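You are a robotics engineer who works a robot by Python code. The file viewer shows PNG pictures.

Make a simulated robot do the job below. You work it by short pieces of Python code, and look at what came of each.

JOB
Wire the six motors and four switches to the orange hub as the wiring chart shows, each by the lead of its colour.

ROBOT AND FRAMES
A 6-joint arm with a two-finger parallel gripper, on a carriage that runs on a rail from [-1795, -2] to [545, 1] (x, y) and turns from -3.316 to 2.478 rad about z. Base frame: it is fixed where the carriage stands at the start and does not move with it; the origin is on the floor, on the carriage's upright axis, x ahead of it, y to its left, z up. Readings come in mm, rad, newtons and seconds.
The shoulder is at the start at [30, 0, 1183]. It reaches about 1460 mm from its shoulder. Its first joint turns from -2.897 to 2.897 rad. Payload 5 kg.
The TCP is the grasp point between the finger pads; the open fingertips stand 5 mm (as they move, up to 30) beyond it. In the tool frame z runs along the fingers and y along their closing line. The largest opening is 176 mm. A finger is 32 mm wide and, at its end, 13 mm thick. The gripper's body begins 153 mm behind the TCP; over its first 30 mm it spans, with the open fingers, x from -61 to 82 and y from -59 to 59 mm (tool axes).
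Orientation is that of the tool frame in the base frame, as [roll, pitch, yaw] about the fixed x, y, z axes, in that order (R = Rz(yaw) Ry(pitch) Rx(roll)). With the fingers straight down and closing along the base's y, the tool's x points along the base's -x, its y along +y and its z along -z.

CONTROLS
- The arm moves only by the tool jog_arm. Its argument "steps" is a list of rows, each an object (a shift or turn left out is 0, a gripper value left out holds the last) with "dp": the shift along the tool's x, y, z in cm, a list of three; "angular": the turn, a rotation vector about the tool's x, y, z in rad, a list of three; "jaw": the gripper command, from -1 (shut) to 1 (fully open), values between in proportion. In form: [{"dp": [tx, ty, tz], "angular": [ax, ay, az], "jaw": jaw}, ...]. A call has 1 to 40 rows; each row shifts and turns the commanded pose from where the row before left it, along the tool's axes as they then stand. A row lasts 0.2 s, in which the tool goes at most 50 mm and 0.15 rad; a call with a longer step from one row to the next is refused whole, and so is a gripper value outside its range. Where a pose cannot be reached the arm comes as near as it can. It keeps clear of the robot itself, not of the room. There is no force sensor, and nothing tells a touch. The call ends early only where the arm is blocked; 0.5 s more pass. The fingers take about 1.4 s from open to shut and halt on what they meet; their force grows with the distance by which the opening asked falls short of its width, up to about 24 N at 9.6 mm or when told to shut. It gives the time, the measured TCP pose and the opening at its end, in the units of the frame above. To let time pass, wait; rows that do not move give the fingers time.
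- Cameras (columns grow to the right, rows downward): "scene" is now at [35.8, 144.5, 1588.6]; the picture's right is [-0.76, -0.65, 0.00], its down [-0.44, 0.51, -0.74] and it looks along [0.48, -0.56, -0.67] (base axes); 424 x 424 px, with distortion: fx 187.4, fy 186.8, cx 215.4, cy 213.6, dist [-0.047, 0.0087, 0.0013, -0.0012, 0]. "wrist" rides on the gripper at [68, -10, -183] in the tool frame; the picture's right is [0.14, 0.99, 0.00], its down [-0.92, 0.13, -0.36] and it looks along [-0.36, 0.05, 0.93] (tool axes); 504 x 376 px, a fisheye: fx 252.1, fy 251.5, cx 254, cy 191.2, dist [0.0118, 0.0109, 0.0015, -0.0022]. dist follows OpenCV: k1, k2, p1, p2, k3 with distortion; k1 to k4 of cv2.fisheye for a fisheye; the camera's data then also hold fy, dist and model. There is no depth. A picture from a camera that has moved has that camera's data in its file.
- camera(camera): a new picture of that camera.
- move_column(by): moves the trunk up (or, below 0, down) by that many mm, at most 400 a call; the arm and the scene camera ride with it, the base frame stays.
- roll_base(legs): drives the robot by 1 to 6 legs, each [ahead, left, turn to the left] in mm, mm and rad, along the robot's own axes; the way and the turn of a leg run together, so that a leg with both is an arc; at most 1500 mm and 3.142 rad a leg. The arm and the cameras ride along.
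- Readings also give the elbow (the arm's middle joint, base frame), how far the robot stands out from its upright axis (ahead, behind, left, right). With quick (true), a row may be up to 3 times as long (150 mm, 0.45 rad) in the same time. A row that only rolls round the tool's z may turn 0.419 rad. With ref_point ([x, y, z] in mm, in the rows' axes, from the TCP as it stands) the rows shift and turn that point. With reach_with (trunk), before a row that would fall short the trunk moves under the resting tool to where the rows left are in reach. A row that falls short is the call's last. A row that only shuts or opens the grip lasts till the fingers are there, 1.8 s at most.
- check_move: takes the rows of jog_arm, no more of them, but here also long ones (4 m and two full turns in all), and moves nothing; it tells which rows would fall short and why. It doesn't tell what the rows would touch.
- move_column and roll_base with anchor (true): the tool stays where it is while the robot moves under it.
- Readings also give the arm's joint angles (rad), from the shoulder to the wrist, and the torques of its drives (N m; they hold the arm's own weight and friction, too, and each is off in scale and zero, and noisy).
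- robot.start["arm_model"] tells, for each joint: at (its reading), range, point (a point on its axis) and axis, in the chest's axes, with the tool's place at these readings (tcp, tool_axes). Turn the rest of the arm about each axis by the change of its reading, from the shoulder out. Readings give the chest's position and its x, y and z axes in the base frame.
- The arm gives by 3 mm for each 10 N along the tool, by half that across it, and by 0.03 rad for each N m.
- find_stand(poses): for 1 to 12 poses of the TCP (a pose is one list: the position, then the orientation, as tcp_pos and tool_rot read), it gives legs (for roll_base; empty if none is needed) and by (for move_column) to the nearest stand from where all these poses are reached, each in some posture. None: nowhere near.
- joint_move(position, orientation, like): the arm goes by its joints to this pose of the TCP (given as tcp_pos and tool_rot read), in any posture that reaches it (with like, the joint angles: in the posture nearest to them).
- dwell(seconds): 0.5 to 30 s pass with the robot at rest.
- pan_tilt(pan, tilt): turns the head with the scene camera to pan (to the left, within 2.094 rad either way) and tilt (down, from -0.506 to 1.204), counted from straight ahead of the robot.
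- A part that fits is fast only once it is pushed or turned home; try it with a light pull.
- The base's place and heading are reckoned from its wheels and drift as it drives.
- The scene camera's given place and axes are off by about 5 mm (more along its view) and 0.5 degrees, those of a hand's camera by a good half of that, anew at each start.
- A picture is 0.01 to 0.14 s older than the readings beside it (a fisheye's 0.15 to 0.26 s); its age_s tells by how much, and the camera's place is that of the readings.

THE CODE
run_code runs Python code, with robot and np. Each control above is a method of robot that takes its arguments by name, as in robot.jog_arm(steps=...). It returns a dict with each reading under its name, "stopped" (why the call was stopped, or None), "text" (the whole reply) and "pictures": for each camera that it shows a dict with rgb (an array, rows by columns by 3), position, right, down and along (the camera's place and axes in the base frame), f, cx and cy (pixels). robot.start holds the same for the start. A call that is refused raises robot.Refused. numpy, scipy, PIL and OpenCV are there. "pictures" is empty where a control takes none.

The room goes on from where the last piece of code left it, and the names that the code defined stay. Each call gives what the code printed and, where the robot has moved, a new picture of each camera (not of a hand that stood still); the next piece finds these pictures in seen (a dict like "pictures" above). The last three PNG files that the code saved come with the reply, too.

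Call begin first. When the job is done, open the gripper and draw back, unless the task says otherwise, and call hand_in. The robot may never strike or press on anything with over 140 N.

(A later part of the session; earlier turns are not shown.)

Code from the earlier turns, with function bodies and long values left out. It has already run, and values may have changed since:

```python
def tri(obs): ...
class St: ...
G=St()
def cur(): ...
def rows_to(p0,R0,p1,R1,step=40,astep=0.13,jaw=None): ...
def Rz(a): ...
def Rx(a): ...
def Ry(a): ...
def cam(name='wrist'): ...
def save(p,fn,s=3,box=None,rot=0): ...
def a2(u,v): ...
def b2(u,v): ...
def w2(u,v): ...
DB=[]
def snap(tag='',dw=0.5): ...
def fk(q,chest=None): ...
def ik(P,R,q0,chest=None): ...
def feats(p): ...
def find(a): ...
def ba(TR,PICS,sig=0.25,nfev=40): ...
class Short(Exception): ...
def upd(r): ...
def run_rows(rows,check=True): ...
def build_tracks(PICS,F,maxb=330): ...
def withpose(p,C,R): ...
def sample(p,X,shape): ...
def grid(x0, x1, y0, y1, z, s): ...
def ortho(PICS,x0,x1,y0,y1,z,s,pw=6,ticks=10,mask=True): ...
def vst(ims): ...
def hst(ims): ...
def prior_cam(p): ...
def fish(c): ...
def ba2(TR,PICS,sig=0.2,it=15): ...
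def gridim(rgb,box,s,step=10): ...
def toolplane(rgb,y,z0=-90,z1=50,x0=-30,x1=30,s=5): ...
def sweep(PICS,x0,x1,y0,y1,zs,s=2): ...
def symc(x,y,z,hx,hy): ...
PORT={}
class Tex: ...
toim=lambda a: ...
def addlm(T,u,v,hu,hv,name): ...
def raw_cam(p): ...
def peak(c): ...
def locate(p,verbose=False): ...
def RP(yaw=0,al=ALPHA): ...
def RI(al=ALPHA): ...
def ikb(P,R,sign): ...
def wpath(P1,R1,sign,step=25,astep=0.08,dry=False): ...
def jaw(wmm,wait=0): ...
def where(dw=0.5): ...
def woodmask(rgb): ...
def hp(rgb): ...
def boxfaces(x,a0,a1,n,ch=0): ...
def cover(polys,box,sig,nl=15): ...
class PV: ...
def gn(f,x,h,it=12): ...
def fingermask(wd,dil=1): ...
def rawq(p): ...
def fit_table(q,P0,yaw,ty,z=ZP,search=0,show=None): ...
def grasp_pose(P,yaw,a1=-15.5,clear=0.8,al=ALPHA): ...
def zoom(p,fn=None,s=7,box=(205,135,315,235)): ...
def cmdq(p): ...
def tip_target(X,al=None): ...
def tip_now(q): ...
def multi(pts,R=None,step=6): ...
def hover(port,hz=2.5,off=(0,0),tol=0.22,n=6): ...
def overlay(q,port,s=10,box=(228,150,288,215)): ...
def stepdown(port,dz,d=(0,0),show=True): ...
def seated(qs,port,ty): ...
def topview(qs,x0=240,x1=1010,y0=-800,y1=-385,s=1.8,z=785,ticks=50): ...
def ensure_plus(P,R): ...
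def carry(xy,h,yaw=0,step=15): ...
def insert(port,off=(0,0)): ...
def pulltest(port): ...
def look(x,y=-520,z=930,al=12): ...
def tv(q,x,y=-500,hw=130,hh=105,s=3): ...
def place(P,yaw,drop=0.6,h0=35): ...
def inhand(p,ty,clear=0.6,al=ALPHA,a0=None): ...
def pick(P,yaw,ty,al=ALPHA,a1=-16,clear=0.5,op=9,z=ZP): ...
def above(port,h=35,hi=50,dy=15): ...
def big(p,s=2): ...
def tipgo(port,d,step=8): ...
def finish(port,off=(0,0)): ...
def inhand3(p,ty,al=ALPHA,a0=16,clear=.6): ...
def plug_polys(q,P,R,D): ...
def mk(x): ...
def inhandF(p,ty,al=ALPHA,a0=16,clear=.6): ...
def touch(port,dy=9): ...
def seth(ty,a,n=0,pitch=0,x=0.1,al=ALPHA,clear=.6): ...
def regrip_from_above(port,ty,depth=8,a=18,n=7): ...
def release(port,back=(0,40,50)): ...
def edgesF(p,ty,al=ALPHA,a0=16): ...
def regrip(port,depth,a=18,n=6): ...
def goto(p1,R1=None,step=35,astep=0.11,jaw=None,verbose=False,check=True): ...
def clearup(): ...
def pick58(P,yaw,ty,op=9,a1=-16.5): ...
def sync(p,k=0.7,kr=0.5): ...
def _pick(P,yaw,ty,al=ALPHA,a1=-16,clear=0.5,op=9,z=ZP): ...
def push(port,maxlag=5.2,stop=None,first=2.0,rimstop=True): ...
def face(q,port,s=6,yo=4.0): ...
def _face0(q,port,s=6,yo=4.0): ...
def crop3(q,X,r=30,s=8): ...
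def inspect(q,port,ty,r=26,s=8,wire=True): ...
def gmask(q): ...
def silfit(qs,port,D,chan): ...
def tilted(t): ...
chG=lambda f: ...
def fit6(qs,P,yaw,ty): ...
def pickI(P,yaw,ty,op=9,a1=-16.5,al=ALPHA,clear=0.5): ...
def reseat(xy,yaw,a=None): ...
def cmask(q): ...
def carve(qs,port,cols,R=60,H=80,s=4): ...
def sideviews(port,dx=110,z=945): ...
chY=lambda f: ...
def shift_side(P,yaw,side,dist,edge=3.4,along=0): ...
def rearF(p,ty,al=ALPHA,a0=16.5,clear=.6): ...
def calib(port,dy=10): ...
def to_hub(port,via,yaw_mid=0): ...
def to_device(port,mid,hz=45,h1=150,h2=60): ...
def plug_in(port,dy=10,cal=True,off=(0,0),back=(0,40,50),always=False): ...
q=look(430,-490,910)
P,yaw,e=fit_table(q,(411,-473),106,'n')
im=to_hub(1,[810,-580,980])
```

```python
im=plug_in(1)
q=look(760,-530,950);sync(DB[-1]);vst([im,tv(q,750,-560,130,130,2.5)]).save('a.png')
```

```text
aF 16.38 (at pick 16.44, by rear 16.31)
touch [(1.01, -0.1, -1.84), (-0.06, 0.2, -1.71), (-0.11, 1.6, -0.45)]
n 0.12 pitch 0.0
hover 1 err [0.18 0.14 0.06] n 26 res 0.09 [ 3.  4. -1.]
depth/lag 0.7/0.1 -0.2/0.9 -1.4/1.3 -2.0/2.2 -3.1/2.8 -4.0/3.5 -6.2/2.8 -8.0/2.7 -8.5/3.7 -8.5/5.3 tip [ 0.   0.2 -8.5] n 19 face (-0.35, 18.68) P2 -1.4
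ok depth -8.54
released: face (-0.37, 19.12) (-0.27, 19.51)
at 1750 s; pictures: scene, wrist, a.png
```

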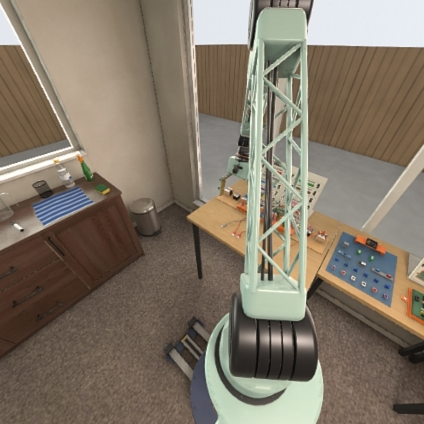

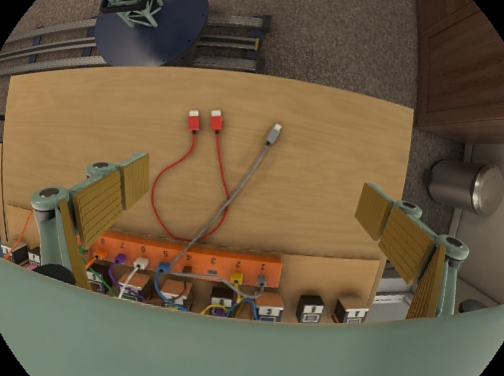

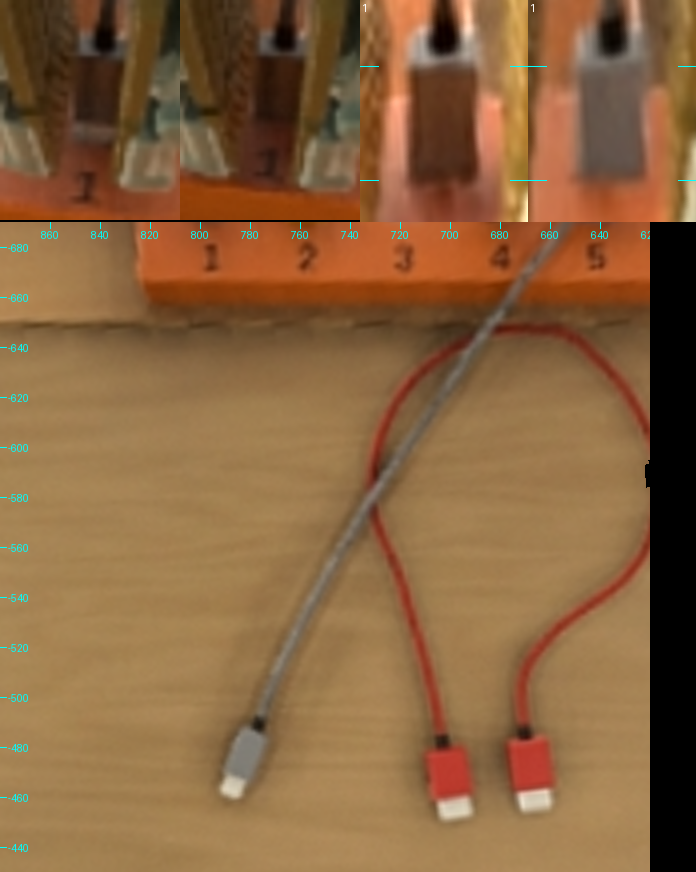

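```python
P,yaw,e=fit_table(q,(786,-468),-20,'n');print(P,yaw,e)
jaw(22);ensure_plus([780,-480,900],RP(-15,35))
pickI(P,yaw,'n',al=56,a1=-17,op=10)
reseat((790,-460),yaw,a=G.aF)
goto([800,-520,980],RP(-5,35),step=15)
im=to_device('B',[850,-660,1100]);vst([reseat.im,im]).save('a.png')
```

```text
[ 785.62032143 -468.10112741  784.2       ] -22.545763273185333 4.370355839473042
pre [ 786.3 -468.9  784.2] -21.7 6.3
down: P1z 780.3 dtq [ 0.5  -0.36]
grip w 11.8 a 16.42 x 0.36 e 6.8
lifted w 11.8 a 16.55 x 0.06
aF 16.4
eased 11.8
2 P1z 781.5 [-0.  -0.2] aF 16.55
0.5 P1z 779.6 [-0.1  0. ] aF 16.54
-1 P1z 779.5 [ 0.5 -1. ] aF 16.79
-2.3 P1z 779.4 [ 5.5 -3. ] aF 16.82
shut 11.8
aF 16.76
at 1789 s; pictures: scene, wrist, a.png
```

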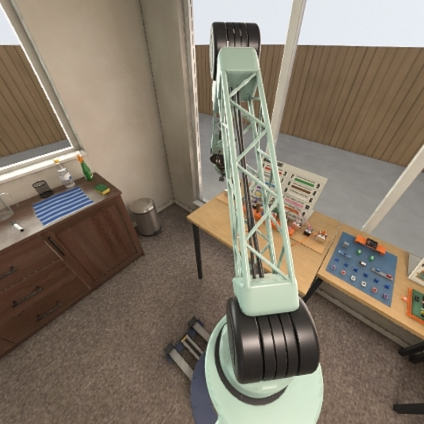

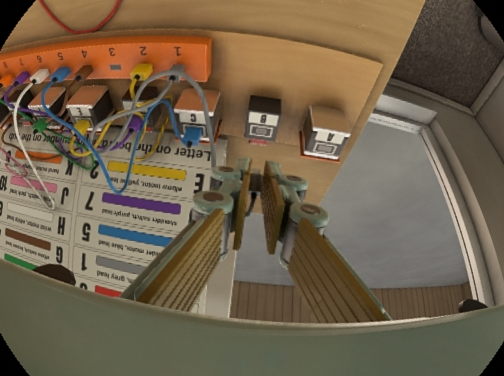

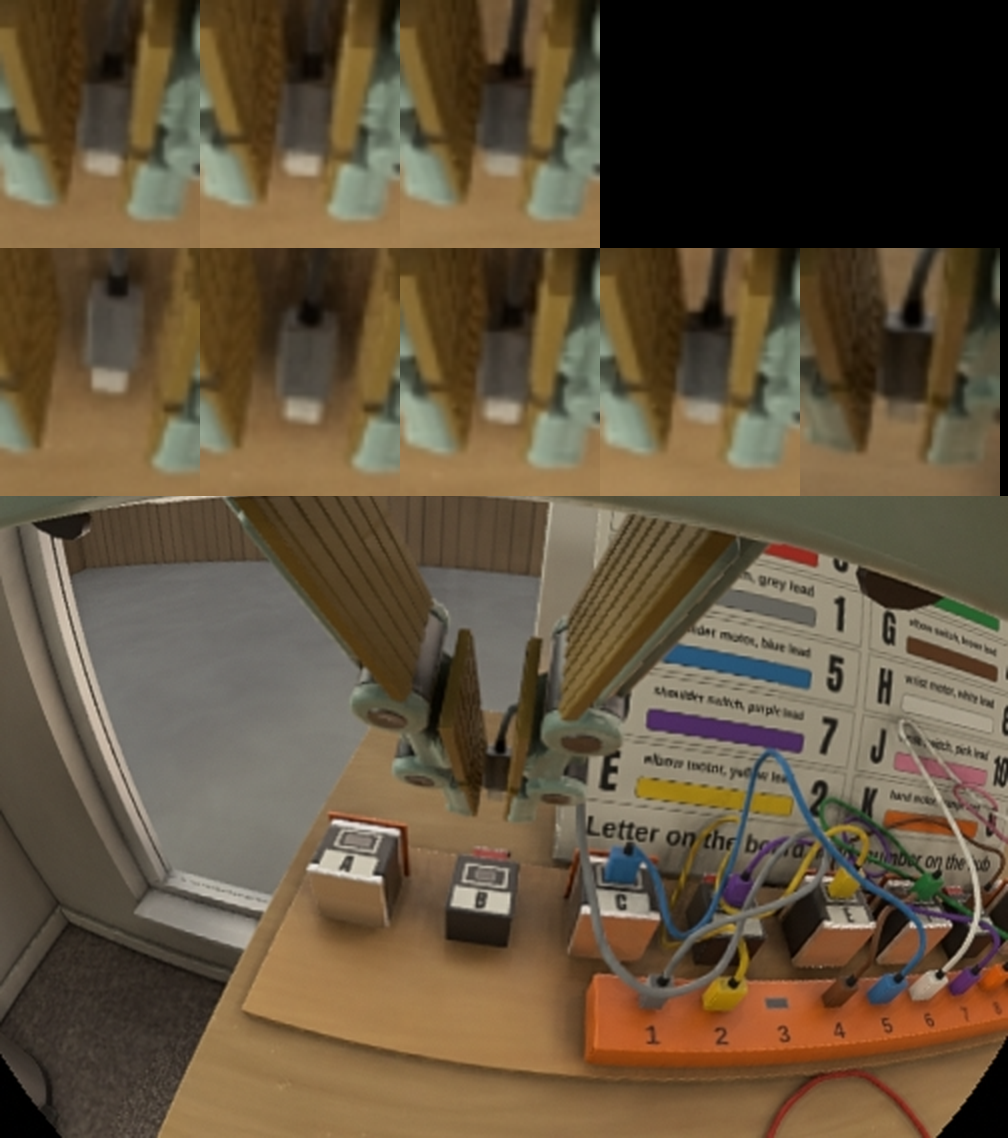

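```python
import inspect as _ins
print({k:v for k,v in vars(G).items() if not k.startswith('_')} if hasattr(G,'__dict__') else G)
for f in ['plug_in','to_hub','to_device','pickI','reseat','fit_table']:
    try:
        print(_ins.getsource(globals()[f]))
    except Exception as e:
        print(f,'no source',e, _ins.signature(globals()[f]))
print(PORT['B'],PORT['A'],PORT[3])
p=snap()
big(p,1.6).save('a.png')
```

```text
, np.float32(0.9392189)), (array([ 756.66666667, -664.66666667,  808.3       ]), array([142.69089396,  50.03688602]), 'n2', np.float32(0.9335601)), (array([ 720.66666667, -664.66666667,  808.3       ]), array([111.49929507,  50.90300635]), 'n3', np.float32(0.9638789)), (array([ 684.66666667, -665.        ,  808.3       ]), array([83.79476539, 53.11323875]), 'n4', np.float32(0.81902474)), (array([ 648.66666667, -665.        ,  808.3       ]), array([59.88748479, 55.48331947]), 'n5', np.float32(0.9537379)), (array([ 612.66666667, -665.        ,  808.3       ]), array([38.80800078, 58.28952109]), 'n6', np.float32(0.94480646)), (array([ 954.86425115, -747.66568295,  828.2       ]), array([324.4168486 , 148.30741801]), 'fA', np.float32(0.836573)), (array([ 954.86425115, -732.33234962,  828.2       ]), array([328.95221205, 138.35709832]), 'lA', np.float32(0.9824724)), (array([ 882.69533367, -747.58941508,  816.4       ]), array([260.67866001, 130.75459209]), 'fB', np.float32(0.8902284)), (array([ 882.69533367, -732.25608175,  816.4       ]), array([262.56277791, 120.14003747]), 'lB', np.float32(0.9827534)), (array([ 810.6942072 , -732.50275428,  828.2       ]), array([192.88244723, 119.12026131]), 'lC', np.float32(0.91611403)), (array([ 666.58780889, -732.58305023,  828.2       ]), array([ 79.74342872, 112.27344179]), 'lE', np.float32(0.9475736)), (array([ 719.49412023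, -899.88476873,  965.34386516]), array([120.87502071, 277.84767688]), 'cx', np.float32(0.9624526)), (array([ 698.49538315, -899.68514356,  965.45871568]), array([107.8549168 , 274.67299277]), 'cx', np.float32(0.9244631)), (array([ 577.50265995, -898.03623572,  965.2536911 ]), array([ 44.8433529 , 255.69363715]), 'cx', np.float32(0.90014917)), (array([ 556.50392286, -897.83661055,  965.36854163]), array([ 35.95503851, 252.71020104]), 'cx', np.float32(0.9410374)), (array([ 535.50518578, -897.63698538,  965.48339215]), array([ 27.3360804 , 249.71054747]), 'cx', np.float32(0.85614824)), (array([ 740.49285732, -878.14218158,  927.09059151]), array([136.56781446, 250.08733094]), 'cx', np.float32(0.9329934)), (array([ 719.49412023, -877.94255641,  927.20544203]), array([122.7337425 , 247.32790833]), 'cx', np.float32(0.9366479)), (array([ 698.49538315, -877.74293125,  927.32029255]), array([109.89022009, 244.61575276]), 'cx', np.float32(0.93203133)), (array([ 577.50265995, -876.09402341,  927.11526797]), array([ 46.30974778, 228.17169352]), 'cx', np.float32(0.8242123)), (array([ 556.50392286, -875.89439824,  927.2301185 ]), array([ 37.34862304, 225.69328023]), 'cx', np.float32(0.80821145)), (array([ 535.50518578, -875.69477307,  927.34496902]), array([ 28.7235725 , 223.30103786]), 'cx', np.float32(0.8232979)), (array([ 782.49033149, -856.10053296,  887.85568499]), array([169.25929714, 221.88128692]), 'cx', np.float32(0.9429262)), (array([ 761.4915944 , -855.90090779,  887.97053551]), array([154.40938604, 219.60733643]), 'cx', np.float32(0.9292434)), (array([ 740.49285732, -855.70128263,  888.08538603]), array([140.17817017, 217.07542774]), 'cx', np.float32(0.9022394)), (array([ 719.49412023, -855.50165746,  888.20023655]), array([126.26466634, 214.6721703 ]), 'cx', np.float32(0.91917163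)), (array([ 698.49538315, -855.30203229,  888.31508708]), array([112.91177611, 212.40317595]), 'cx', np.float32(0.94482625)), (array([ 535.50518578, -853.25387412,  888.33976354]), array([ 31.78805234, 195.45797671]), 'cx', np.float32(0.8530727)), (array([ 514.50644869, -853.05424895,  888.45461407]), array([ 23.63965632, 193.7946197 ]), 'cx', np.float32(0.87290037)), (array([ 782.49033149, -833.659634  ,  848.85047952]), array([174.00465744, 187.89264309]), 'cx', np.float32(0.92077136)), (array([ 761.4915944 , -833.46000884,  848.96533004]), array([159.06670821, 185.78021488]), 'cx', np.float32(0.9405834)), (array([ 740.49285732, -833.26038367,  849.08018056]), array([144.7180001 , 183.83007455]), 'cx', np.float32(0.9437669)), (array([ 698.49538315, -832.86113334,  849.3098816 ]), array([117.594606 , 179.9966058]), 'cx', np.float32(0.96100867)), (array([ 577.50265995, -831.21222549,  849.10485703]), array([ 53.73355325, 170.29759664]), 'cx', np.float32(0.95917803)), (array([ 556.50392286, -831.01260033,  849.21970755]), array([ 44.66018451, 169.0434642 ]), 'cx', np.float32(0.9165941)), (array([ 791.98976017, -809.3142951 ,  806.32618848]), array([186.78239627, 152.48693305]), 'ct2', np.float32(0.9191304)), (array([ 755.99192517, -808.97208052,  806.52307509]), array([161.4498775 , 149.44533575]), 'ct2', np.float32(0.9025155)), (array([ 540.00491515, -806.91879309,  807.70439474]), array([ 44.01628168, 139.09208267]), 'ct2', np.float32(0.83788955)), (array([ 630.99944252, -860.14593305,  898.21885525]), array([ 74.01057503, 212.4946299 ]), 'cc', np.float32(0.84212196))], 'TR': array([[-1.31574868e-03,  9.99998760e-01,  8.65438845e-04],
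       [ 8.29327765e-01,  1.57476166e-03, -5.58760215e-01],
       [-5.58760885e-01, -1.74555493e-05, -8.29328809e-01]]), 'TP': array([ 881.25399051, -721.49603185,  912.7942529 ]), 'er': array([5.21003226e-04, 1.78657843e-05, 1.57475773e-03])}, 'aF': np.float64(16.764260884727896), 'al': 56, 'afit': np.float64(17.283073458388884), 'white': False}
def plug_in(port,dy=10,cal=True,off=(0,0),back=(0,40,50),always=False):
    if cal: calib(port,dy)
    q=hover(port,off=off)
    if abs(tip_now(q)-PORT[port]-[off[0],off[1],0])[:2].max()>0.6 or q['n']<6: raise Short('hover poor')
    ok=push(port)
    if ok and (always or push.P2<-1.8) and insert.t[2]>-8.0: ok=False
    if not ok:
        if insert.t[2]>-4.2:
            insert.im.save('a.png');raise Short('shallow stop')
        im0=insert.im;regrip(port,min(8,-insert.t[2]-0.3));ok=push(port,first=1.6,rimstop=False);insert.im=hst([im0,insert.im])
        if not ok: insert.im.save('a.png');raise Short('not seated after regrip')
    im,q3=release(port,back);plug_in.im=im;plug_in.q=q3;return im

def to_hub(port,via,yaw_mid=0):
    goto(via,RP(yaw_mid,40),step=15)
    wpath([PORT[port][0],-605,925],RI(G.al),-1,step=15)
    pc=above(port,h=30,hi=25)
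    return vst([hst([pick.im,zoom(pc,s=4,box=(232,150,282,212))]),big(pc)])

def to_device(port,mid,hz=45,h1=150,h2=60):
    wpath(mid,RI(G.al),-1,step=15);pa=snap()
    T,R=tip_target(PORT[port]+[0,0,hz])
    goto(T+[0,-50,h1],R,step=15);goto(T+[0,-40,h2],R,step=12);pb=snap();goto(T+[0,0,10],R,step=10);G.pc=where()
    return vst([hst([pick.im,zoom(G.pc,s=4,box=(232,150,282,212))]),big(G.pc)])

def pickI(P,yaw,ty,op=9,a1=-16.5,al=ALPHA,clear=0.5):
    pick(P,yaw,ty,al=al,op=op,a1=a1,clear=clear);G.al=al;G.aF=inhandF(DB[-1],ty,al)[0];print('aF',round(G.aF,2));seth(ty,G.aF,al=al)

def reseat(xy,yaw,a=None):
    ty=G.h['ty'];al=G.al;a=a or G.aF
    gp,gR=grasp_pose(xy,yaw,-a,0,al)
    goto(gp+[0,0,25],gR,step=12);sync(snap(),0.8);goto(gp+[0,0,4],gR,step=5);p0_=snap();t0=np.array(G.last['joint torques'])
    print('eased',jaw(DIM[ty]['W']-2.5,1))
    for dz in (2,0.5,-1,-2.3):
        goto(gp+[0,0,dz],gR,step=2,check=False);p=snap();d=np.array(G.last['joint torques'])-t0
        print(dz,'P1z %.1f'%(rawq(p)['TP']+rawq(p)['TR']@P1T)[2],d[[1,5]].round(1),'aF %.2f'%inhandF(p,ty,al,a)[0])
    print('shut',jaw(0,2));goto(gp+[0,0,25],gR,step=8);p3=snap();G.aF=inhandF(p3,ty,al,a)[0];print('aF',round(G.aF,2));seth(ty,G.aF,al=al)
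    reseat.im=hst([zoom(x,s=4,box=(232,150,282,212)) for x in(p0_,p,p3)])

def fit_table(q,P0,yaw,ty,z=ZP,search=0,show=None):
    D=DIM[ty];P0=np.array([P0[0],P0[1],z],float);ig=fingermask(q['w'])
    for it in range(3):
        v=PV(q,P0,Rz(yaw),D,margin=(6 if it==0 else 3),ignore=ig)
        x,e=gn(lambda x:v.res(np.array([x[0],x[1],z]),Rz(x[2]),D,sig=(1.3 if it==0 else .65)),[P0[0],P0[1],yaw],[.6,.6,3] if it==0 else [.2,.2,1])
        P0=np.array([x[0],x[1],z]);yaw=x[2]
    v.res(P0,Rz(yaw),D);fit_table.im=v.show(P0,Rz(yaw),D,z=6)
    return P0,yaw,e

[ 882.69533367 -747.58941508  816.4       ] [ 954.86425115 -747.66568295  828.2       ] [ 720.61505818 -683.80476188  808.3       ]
at 1789 s; pictures: scene, wrist, a.png
```

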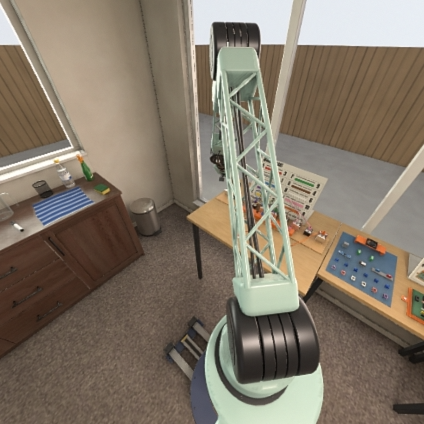

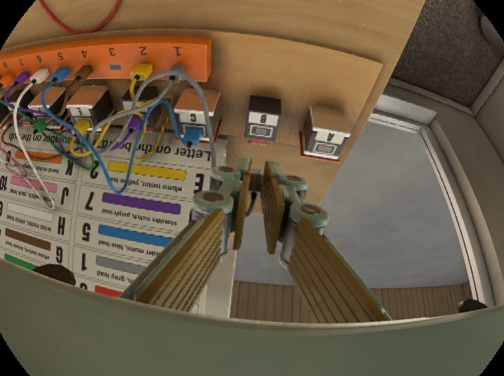

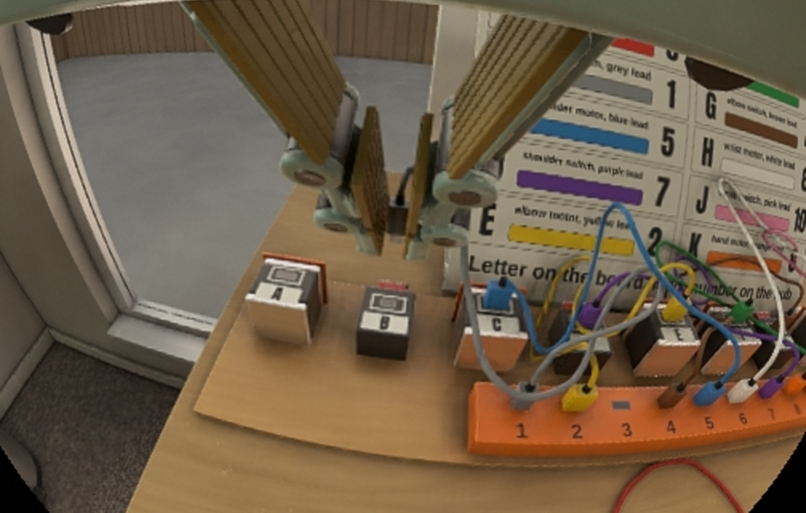

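```python
im=plug_in('B'); vst([im,big(plug_in.q,1.6)]).save('a.png')
```

```text
aF 16.45 (at pick 16.76, by rear 15.95)
touch [(1.55, 0.4, -1.3), (0.15, 0.4, -1.38), (-0.96, 0.7, -1.56), (-0.98, 2.1, -0.07)]
n 1.09 pitch 0.8
hover B err [ 0.43 -0.84  0.52] n 38 res 0.09 [2. 1. 1.]
hover B err [-0.17  0.08 -0.1 ] n 36 res 0.09 [2. 1. 2.]
depth/lag 0.3/-0.1 -1.0/0.2 -1.7/1.1 -2.1/2.3 -3.2/2.8 -3.6/4.0 -6.6/2.6 -7.2/3.6 -7.2/5.2 tip [ 0.1 -0.1 -7.2] n 31 face (-1.15, 20.02) P2 -2.1
NOT SEATED depth -7.21
regrip err [ 0.17 -0.68  0.18] (-1.58, 20.48) w 11.8
depth/lag -6.7/1.6 -6.7/3.3 -7.3/4.2 -7.6/5.6 -7.6/7.1 tip [ 0.6 -0.7 -7.6] n 32 face (-1.46, 19.42) P2 2.8
ok depth -7.6
released: face (-1.5, 19.42) (-1.26, 20.05)
at 1828 s; pictures: scene, wrist, a.png
```

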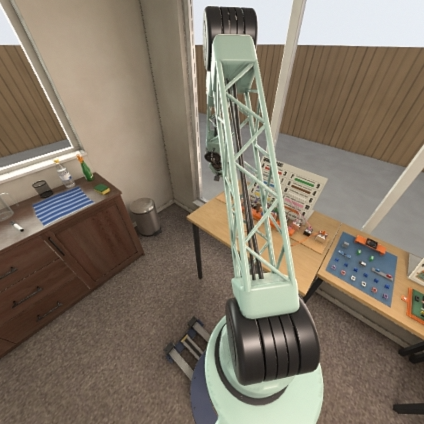

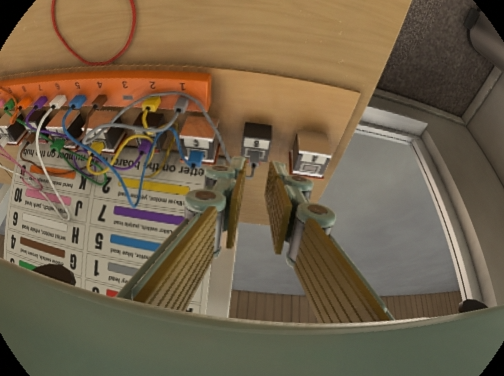

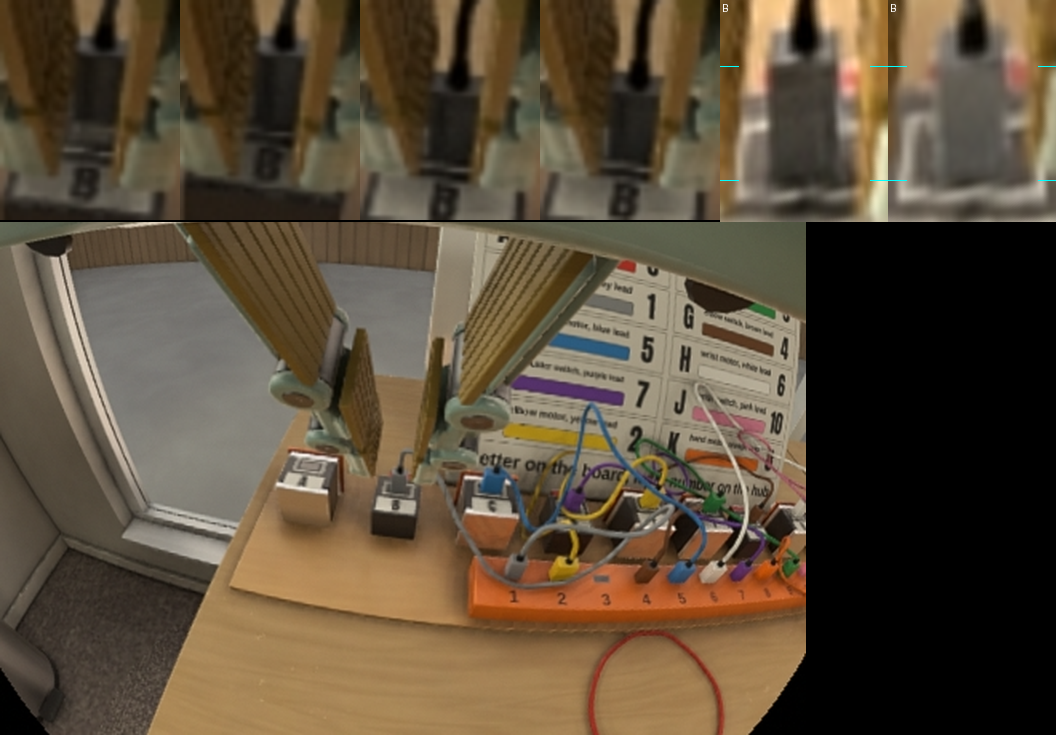

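```python
p=snap()
zoom(p,s=6,box=(180,90,330,250)).save('a.png')
print(G.last['tcp_pos'] if 'tcp_pos' in G.last else G.last.keys())
```

```text
[883.6, -677.7, 926.7]
at 1828 s; pictures: scene, wrist, a.png
```

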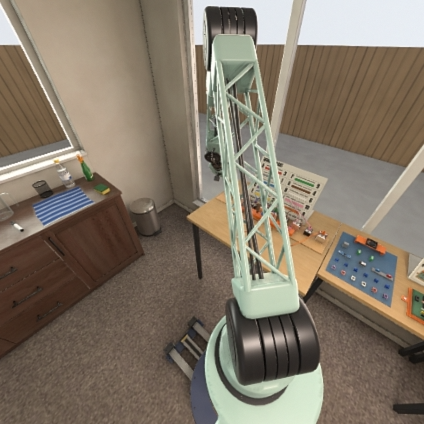

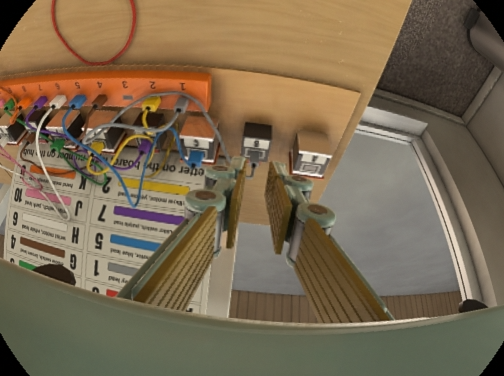

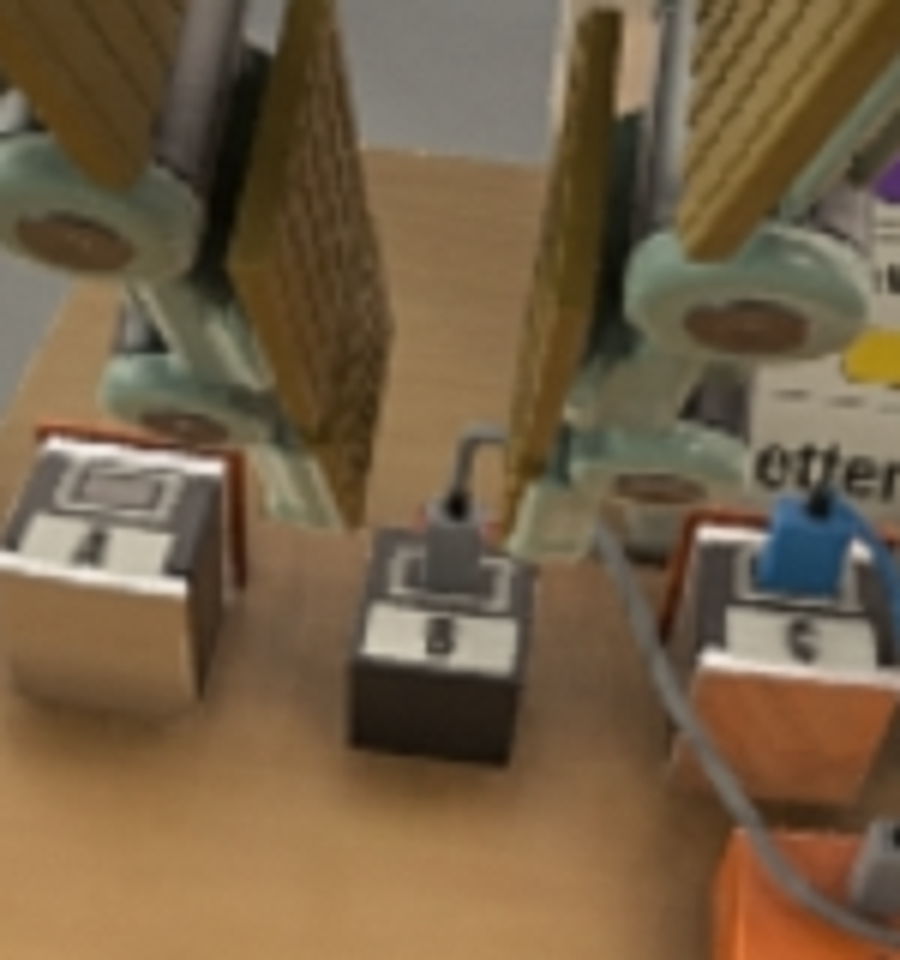

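```python
clearup(); pa=snap()
q=look(690,-500,930); sync(DB[-1])
P1,y1,e1=fit_table(q,(702.8,-458.7),8,'w');i1=fit_table.im
P2,y2,e2=fit_table(q,(667,-463),7,'w');i2=fit_table.im
print(P1,y1,e1,P2,y2,e2)
vst([hst([i1,i2]),hst([big(pa,1.2),tv(q,690,-530,130,150,2)])]).save('a.png')
```

```text
[ 698.80359552 -460.05870909  784.2       ] 10.465791815832588 5.586775771133852 [ 666.60517218 -463.54009736  784.2       ] 8.707315422522976 5.604683538890887
at 1837 s; pictures: scene, wrist, a.png
```

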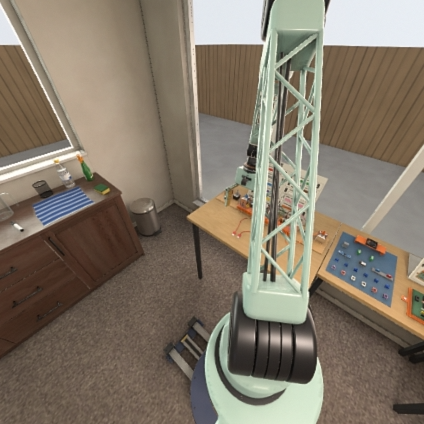

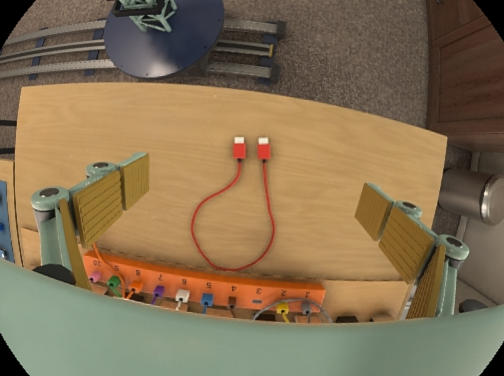

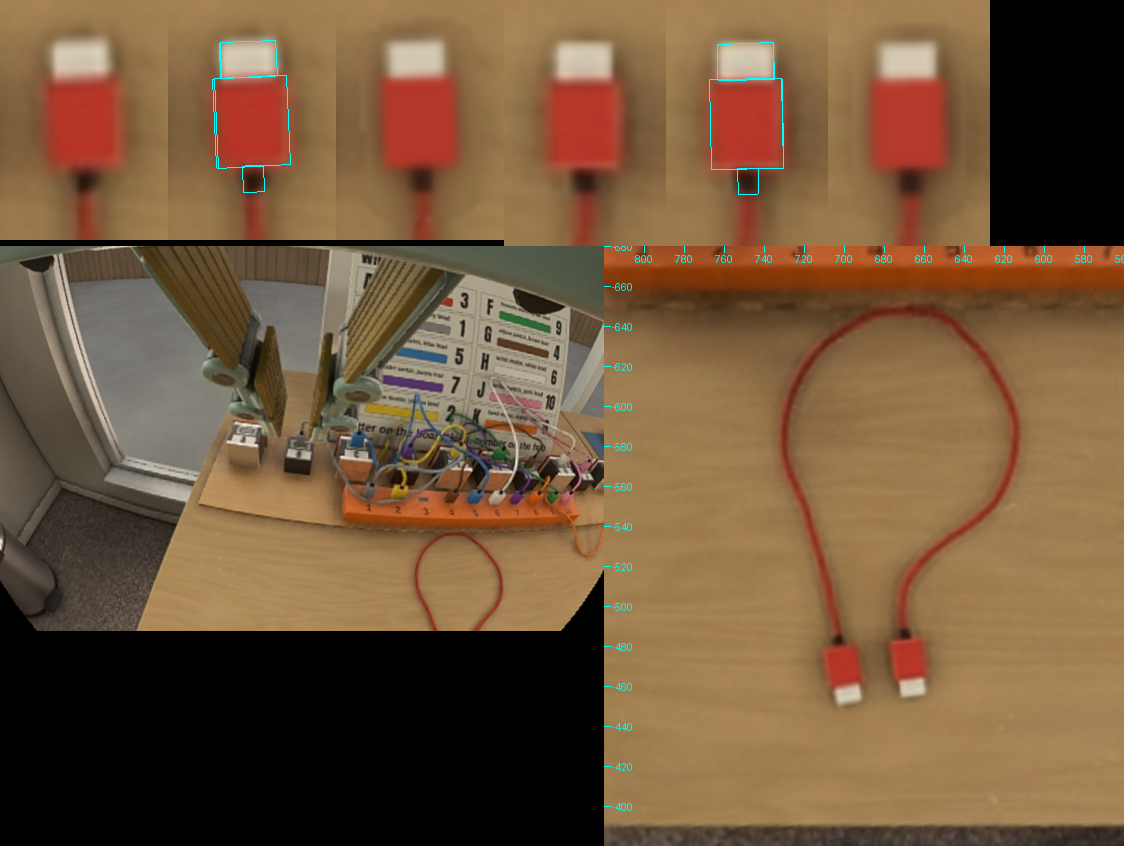

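```python
im=shift_side(P1,y1,1,35)
q=look(690,-500,930); sync(DB[-1])
vst([im,tv(q,690,-500,110,80,4)]).save('a.png')
```

```text
pre [ 699.3 -460.9  784.2] 10.9 5.2
[-0.7  3.4 -0.5  1.   0.1 -0.6  0. ]
w 27.6
w 27.6
at 1860 s; pictures: scene, wrist, a.png
```

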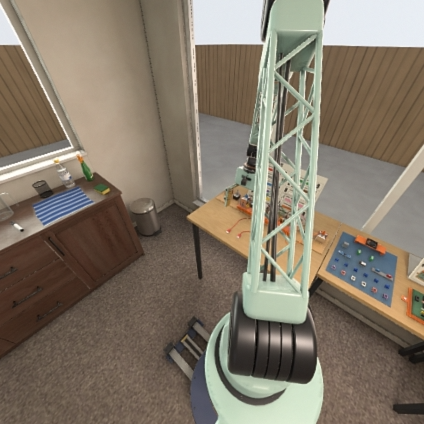

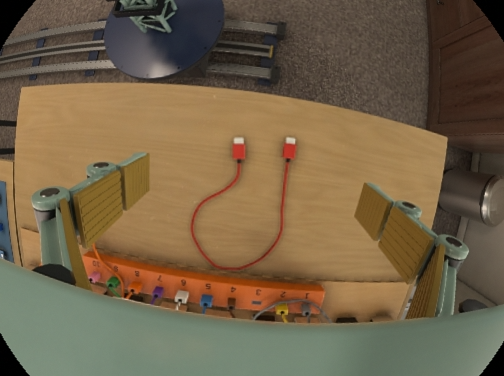

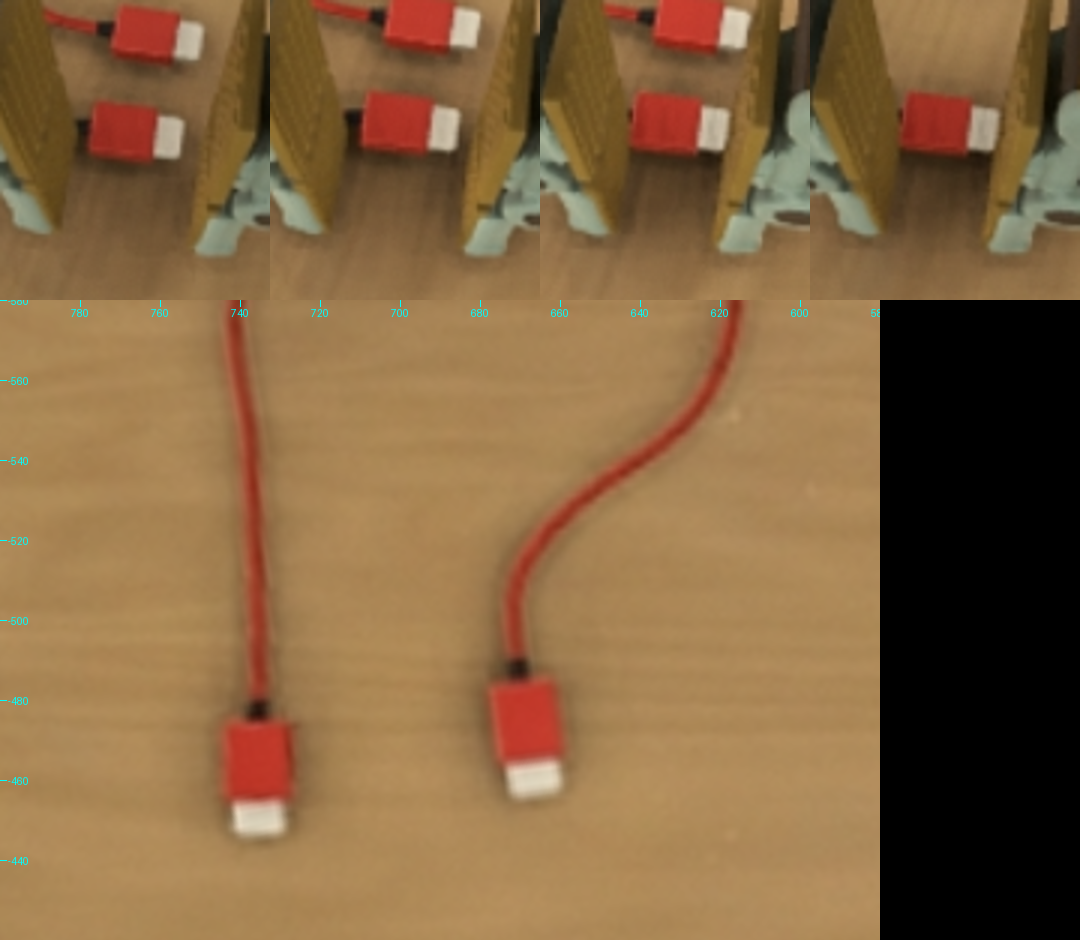

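```python
P,yaw,e=fit_table(q,(666.8,-464.5),8,'w');print(P,yaw,e)
G.white=False
jaw(25); ensure_plus([P[0],P[1]-20,900],RP(yaw*0.7,35))
pickI(P,yaw,'w',op=9,a1=-17,al=56)
to_hub(3,[690,-520,930]).save('a.png')
```

```text
[ 667.04818612 -464.59025797  784.2       ] 8.404939754685913 5.682428771328588
pre [ 667.1 -464.2  784.2] 9.1 5.9
down: P1z 779.9 dtq [-0.93 -0.07]
grip w 16.1 a 17.43 x 0.25 e 8.5
lifted w 16.1 a 17.56 x 0.12
aF 17.47
at 1882 s; pictures: scene, wrist, a.png
```

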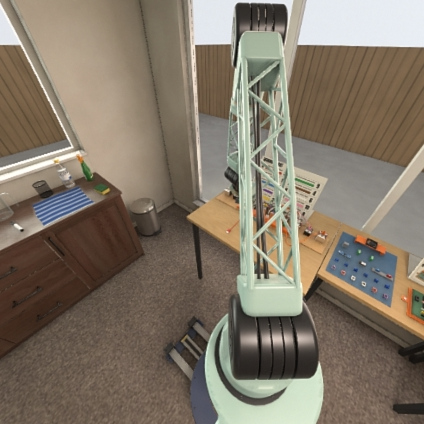

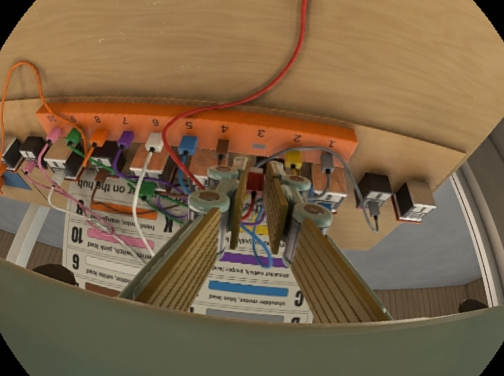

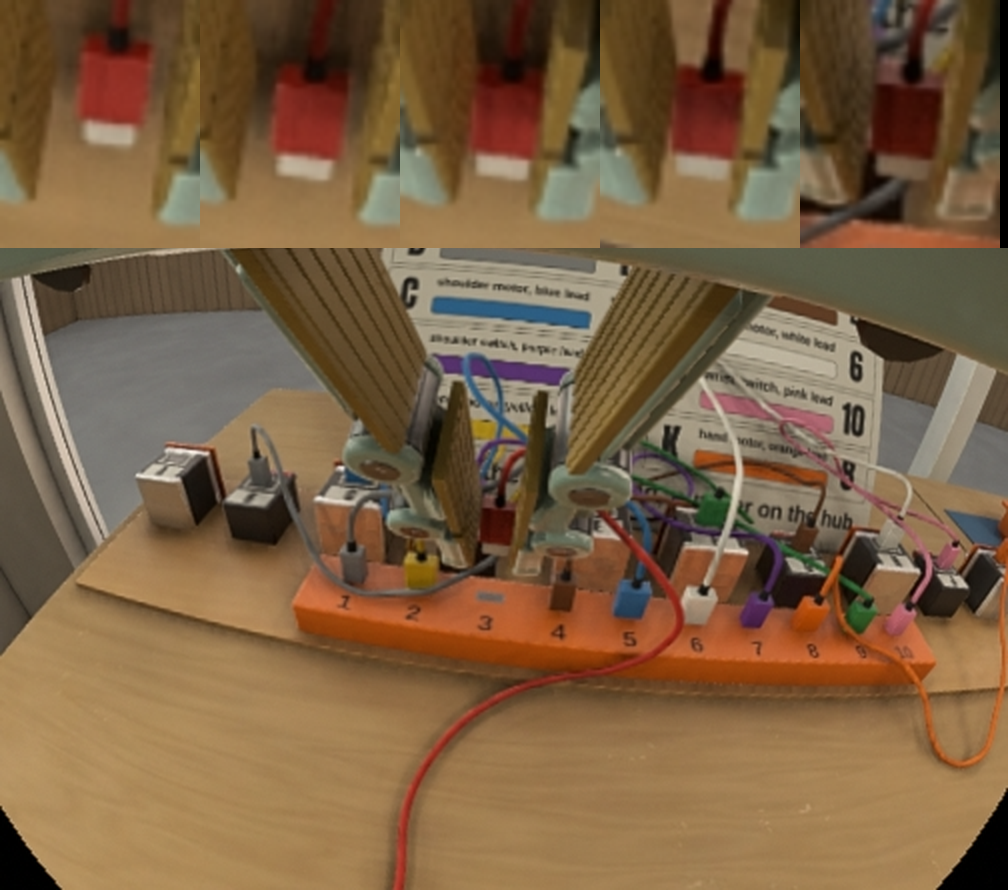

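```python
pc=G.pc
calib(3,10); pa=DB[-1]
q=hover(3); print(tip_now(q)-PORT[3],q['n'])
pb=snap()
hst([zoom(x,s=4,box=(215,120,310,215)) for x in (pc,pa,pb)]).save('a.png')
```

```text
aF 17.52 (at pick 17.47, by rear 16.93)
touch [(1.11, 0.0, -2.39), (-0.28, 0.0, -1.58), (-0.47, 1.2, 0.0), (-0.65, 2.5, 0.8)]
n 0.72 pitch 0.0
hover 3 err [ 0.42  0.04 -0.29] n 30 res 0.12 [-2. -4. -5.]
[0.41741824 0.04220622 2.21259641] 30
at 1892 s; pictures: scene, wrist, a.png
```

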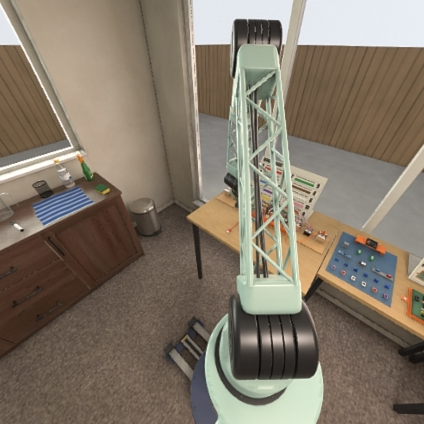

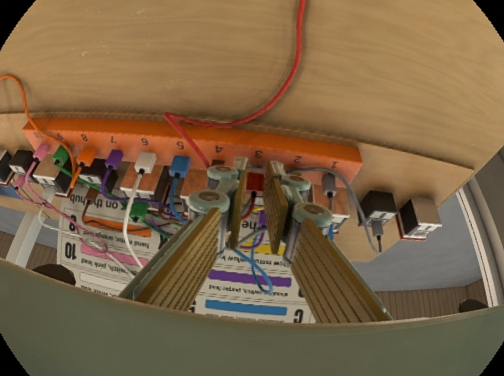

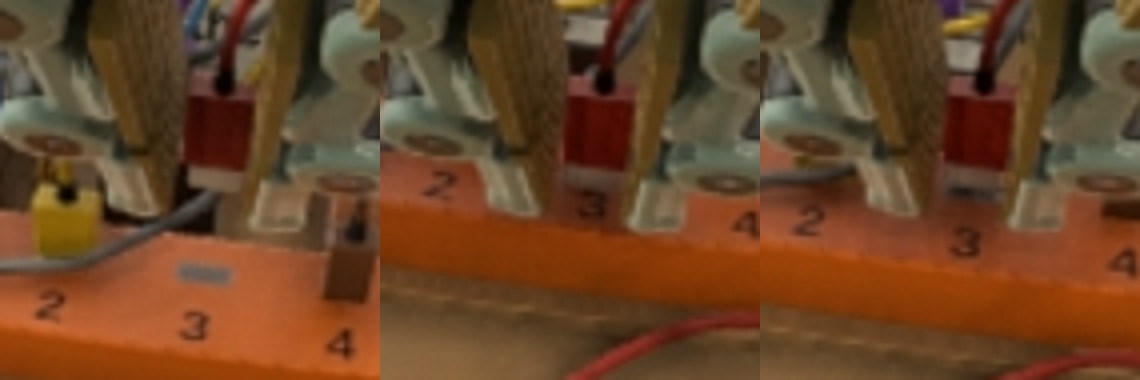

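```python
im=plug_in(3,cal=False,always=True); vst([im,big(plug_in.q,1.8)]).save('a.png')
```

```text
hover 3 err [-0.32 -0.24 -0.42] n 30 res 0.13 [-2. -4. -5.]
depth/lag 0.2/0.1 -0.5/1.0 -1.5/1.6 -2.3/2.4 -3.2/3.1 -3.7/4.2 -6.0/3.5 -7.2/4.0 -7.8/4.9 -7.9/6.4 tip [-0.1  0.1 -7.9] n 26 face (0.04, 19.45) P2 -1.2
ok depth -7.87
regrip err [ 0.05  0.29 -0.3 ] (0.22, 19.7) w 16.1
depth/lag -7.7/1.8 -6.8/4.3 -8.9/3.8 -7.8/6.5 tip [ 0.8  0.6 -7.8] n 25 face (3.05, 19.98) P2 2.7
ok depth -7.76
released: face (-0.32, 19.55) (-0.32, 19.19)
at 1920 s; pictures: scene, wrist, a.png
```

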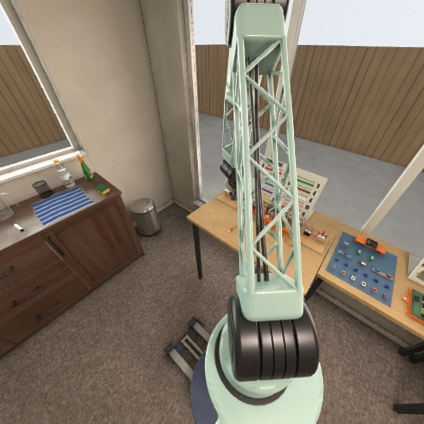

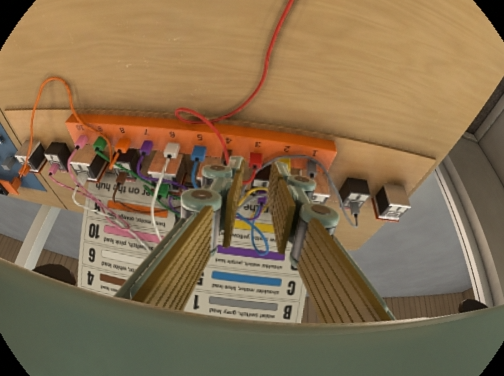

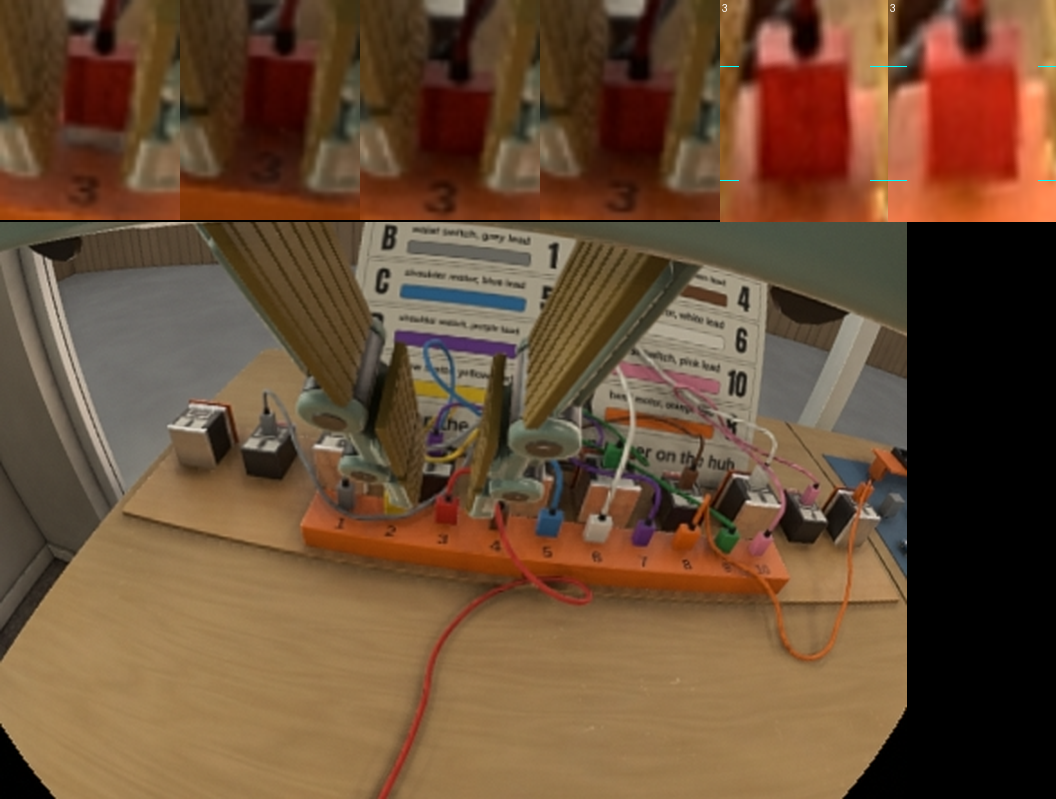

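```python
clearup(); pa=snap()
q=look(735,-500,930); sync(DB[-1])
hst([big(pa,1.2),tv(q,720,-560,130,170,2)]).save('a.png')
```

```text
at 1927 s; pictures: scene, wrist, a.png
```

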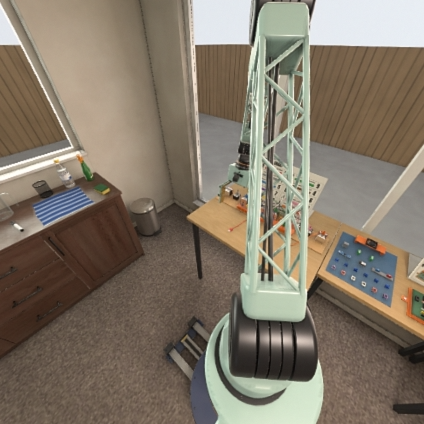

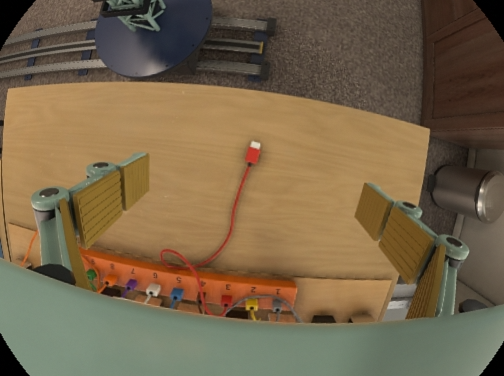

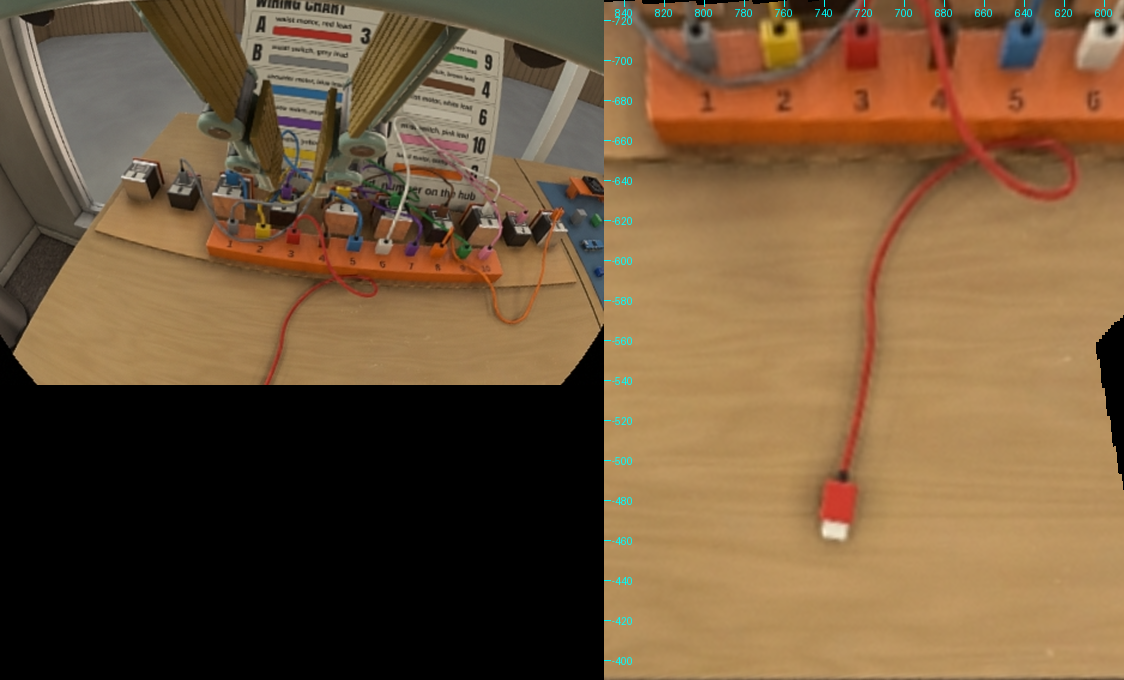

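```python
P,yaw,e=fit_table(q,(734,-470),-7,'w');print(P,yaw,e);i1=fit_table.im
jaw(25); ensure_plus([P[0],P[1]-20,900],RP(yaw*0.7,35))
pickI(P,yaw,'w',op=9,a1=-17,al=56)
goto([770,-530,960],RP(0,35),step=15);pa=snap()
vst([hst([i1,pick.im]),big(pa,1.8)]).save('a.png')
```

```text
[ 734.38489339 -469.12040648  784.2       ] -8.747819832152265 5.885585919747096
pre [ 733.1 -469.2  784.2] -8.1 6.3
down: P1z 780.5 dtq [1.23 0.14]
grip w 16.1 a 17.42 x 0.13 e 6.9
lifted w 16.1 a 17.53 x 0.21
aF 17.48
at 1943 s; pictures: scene, wrist, a.png
```

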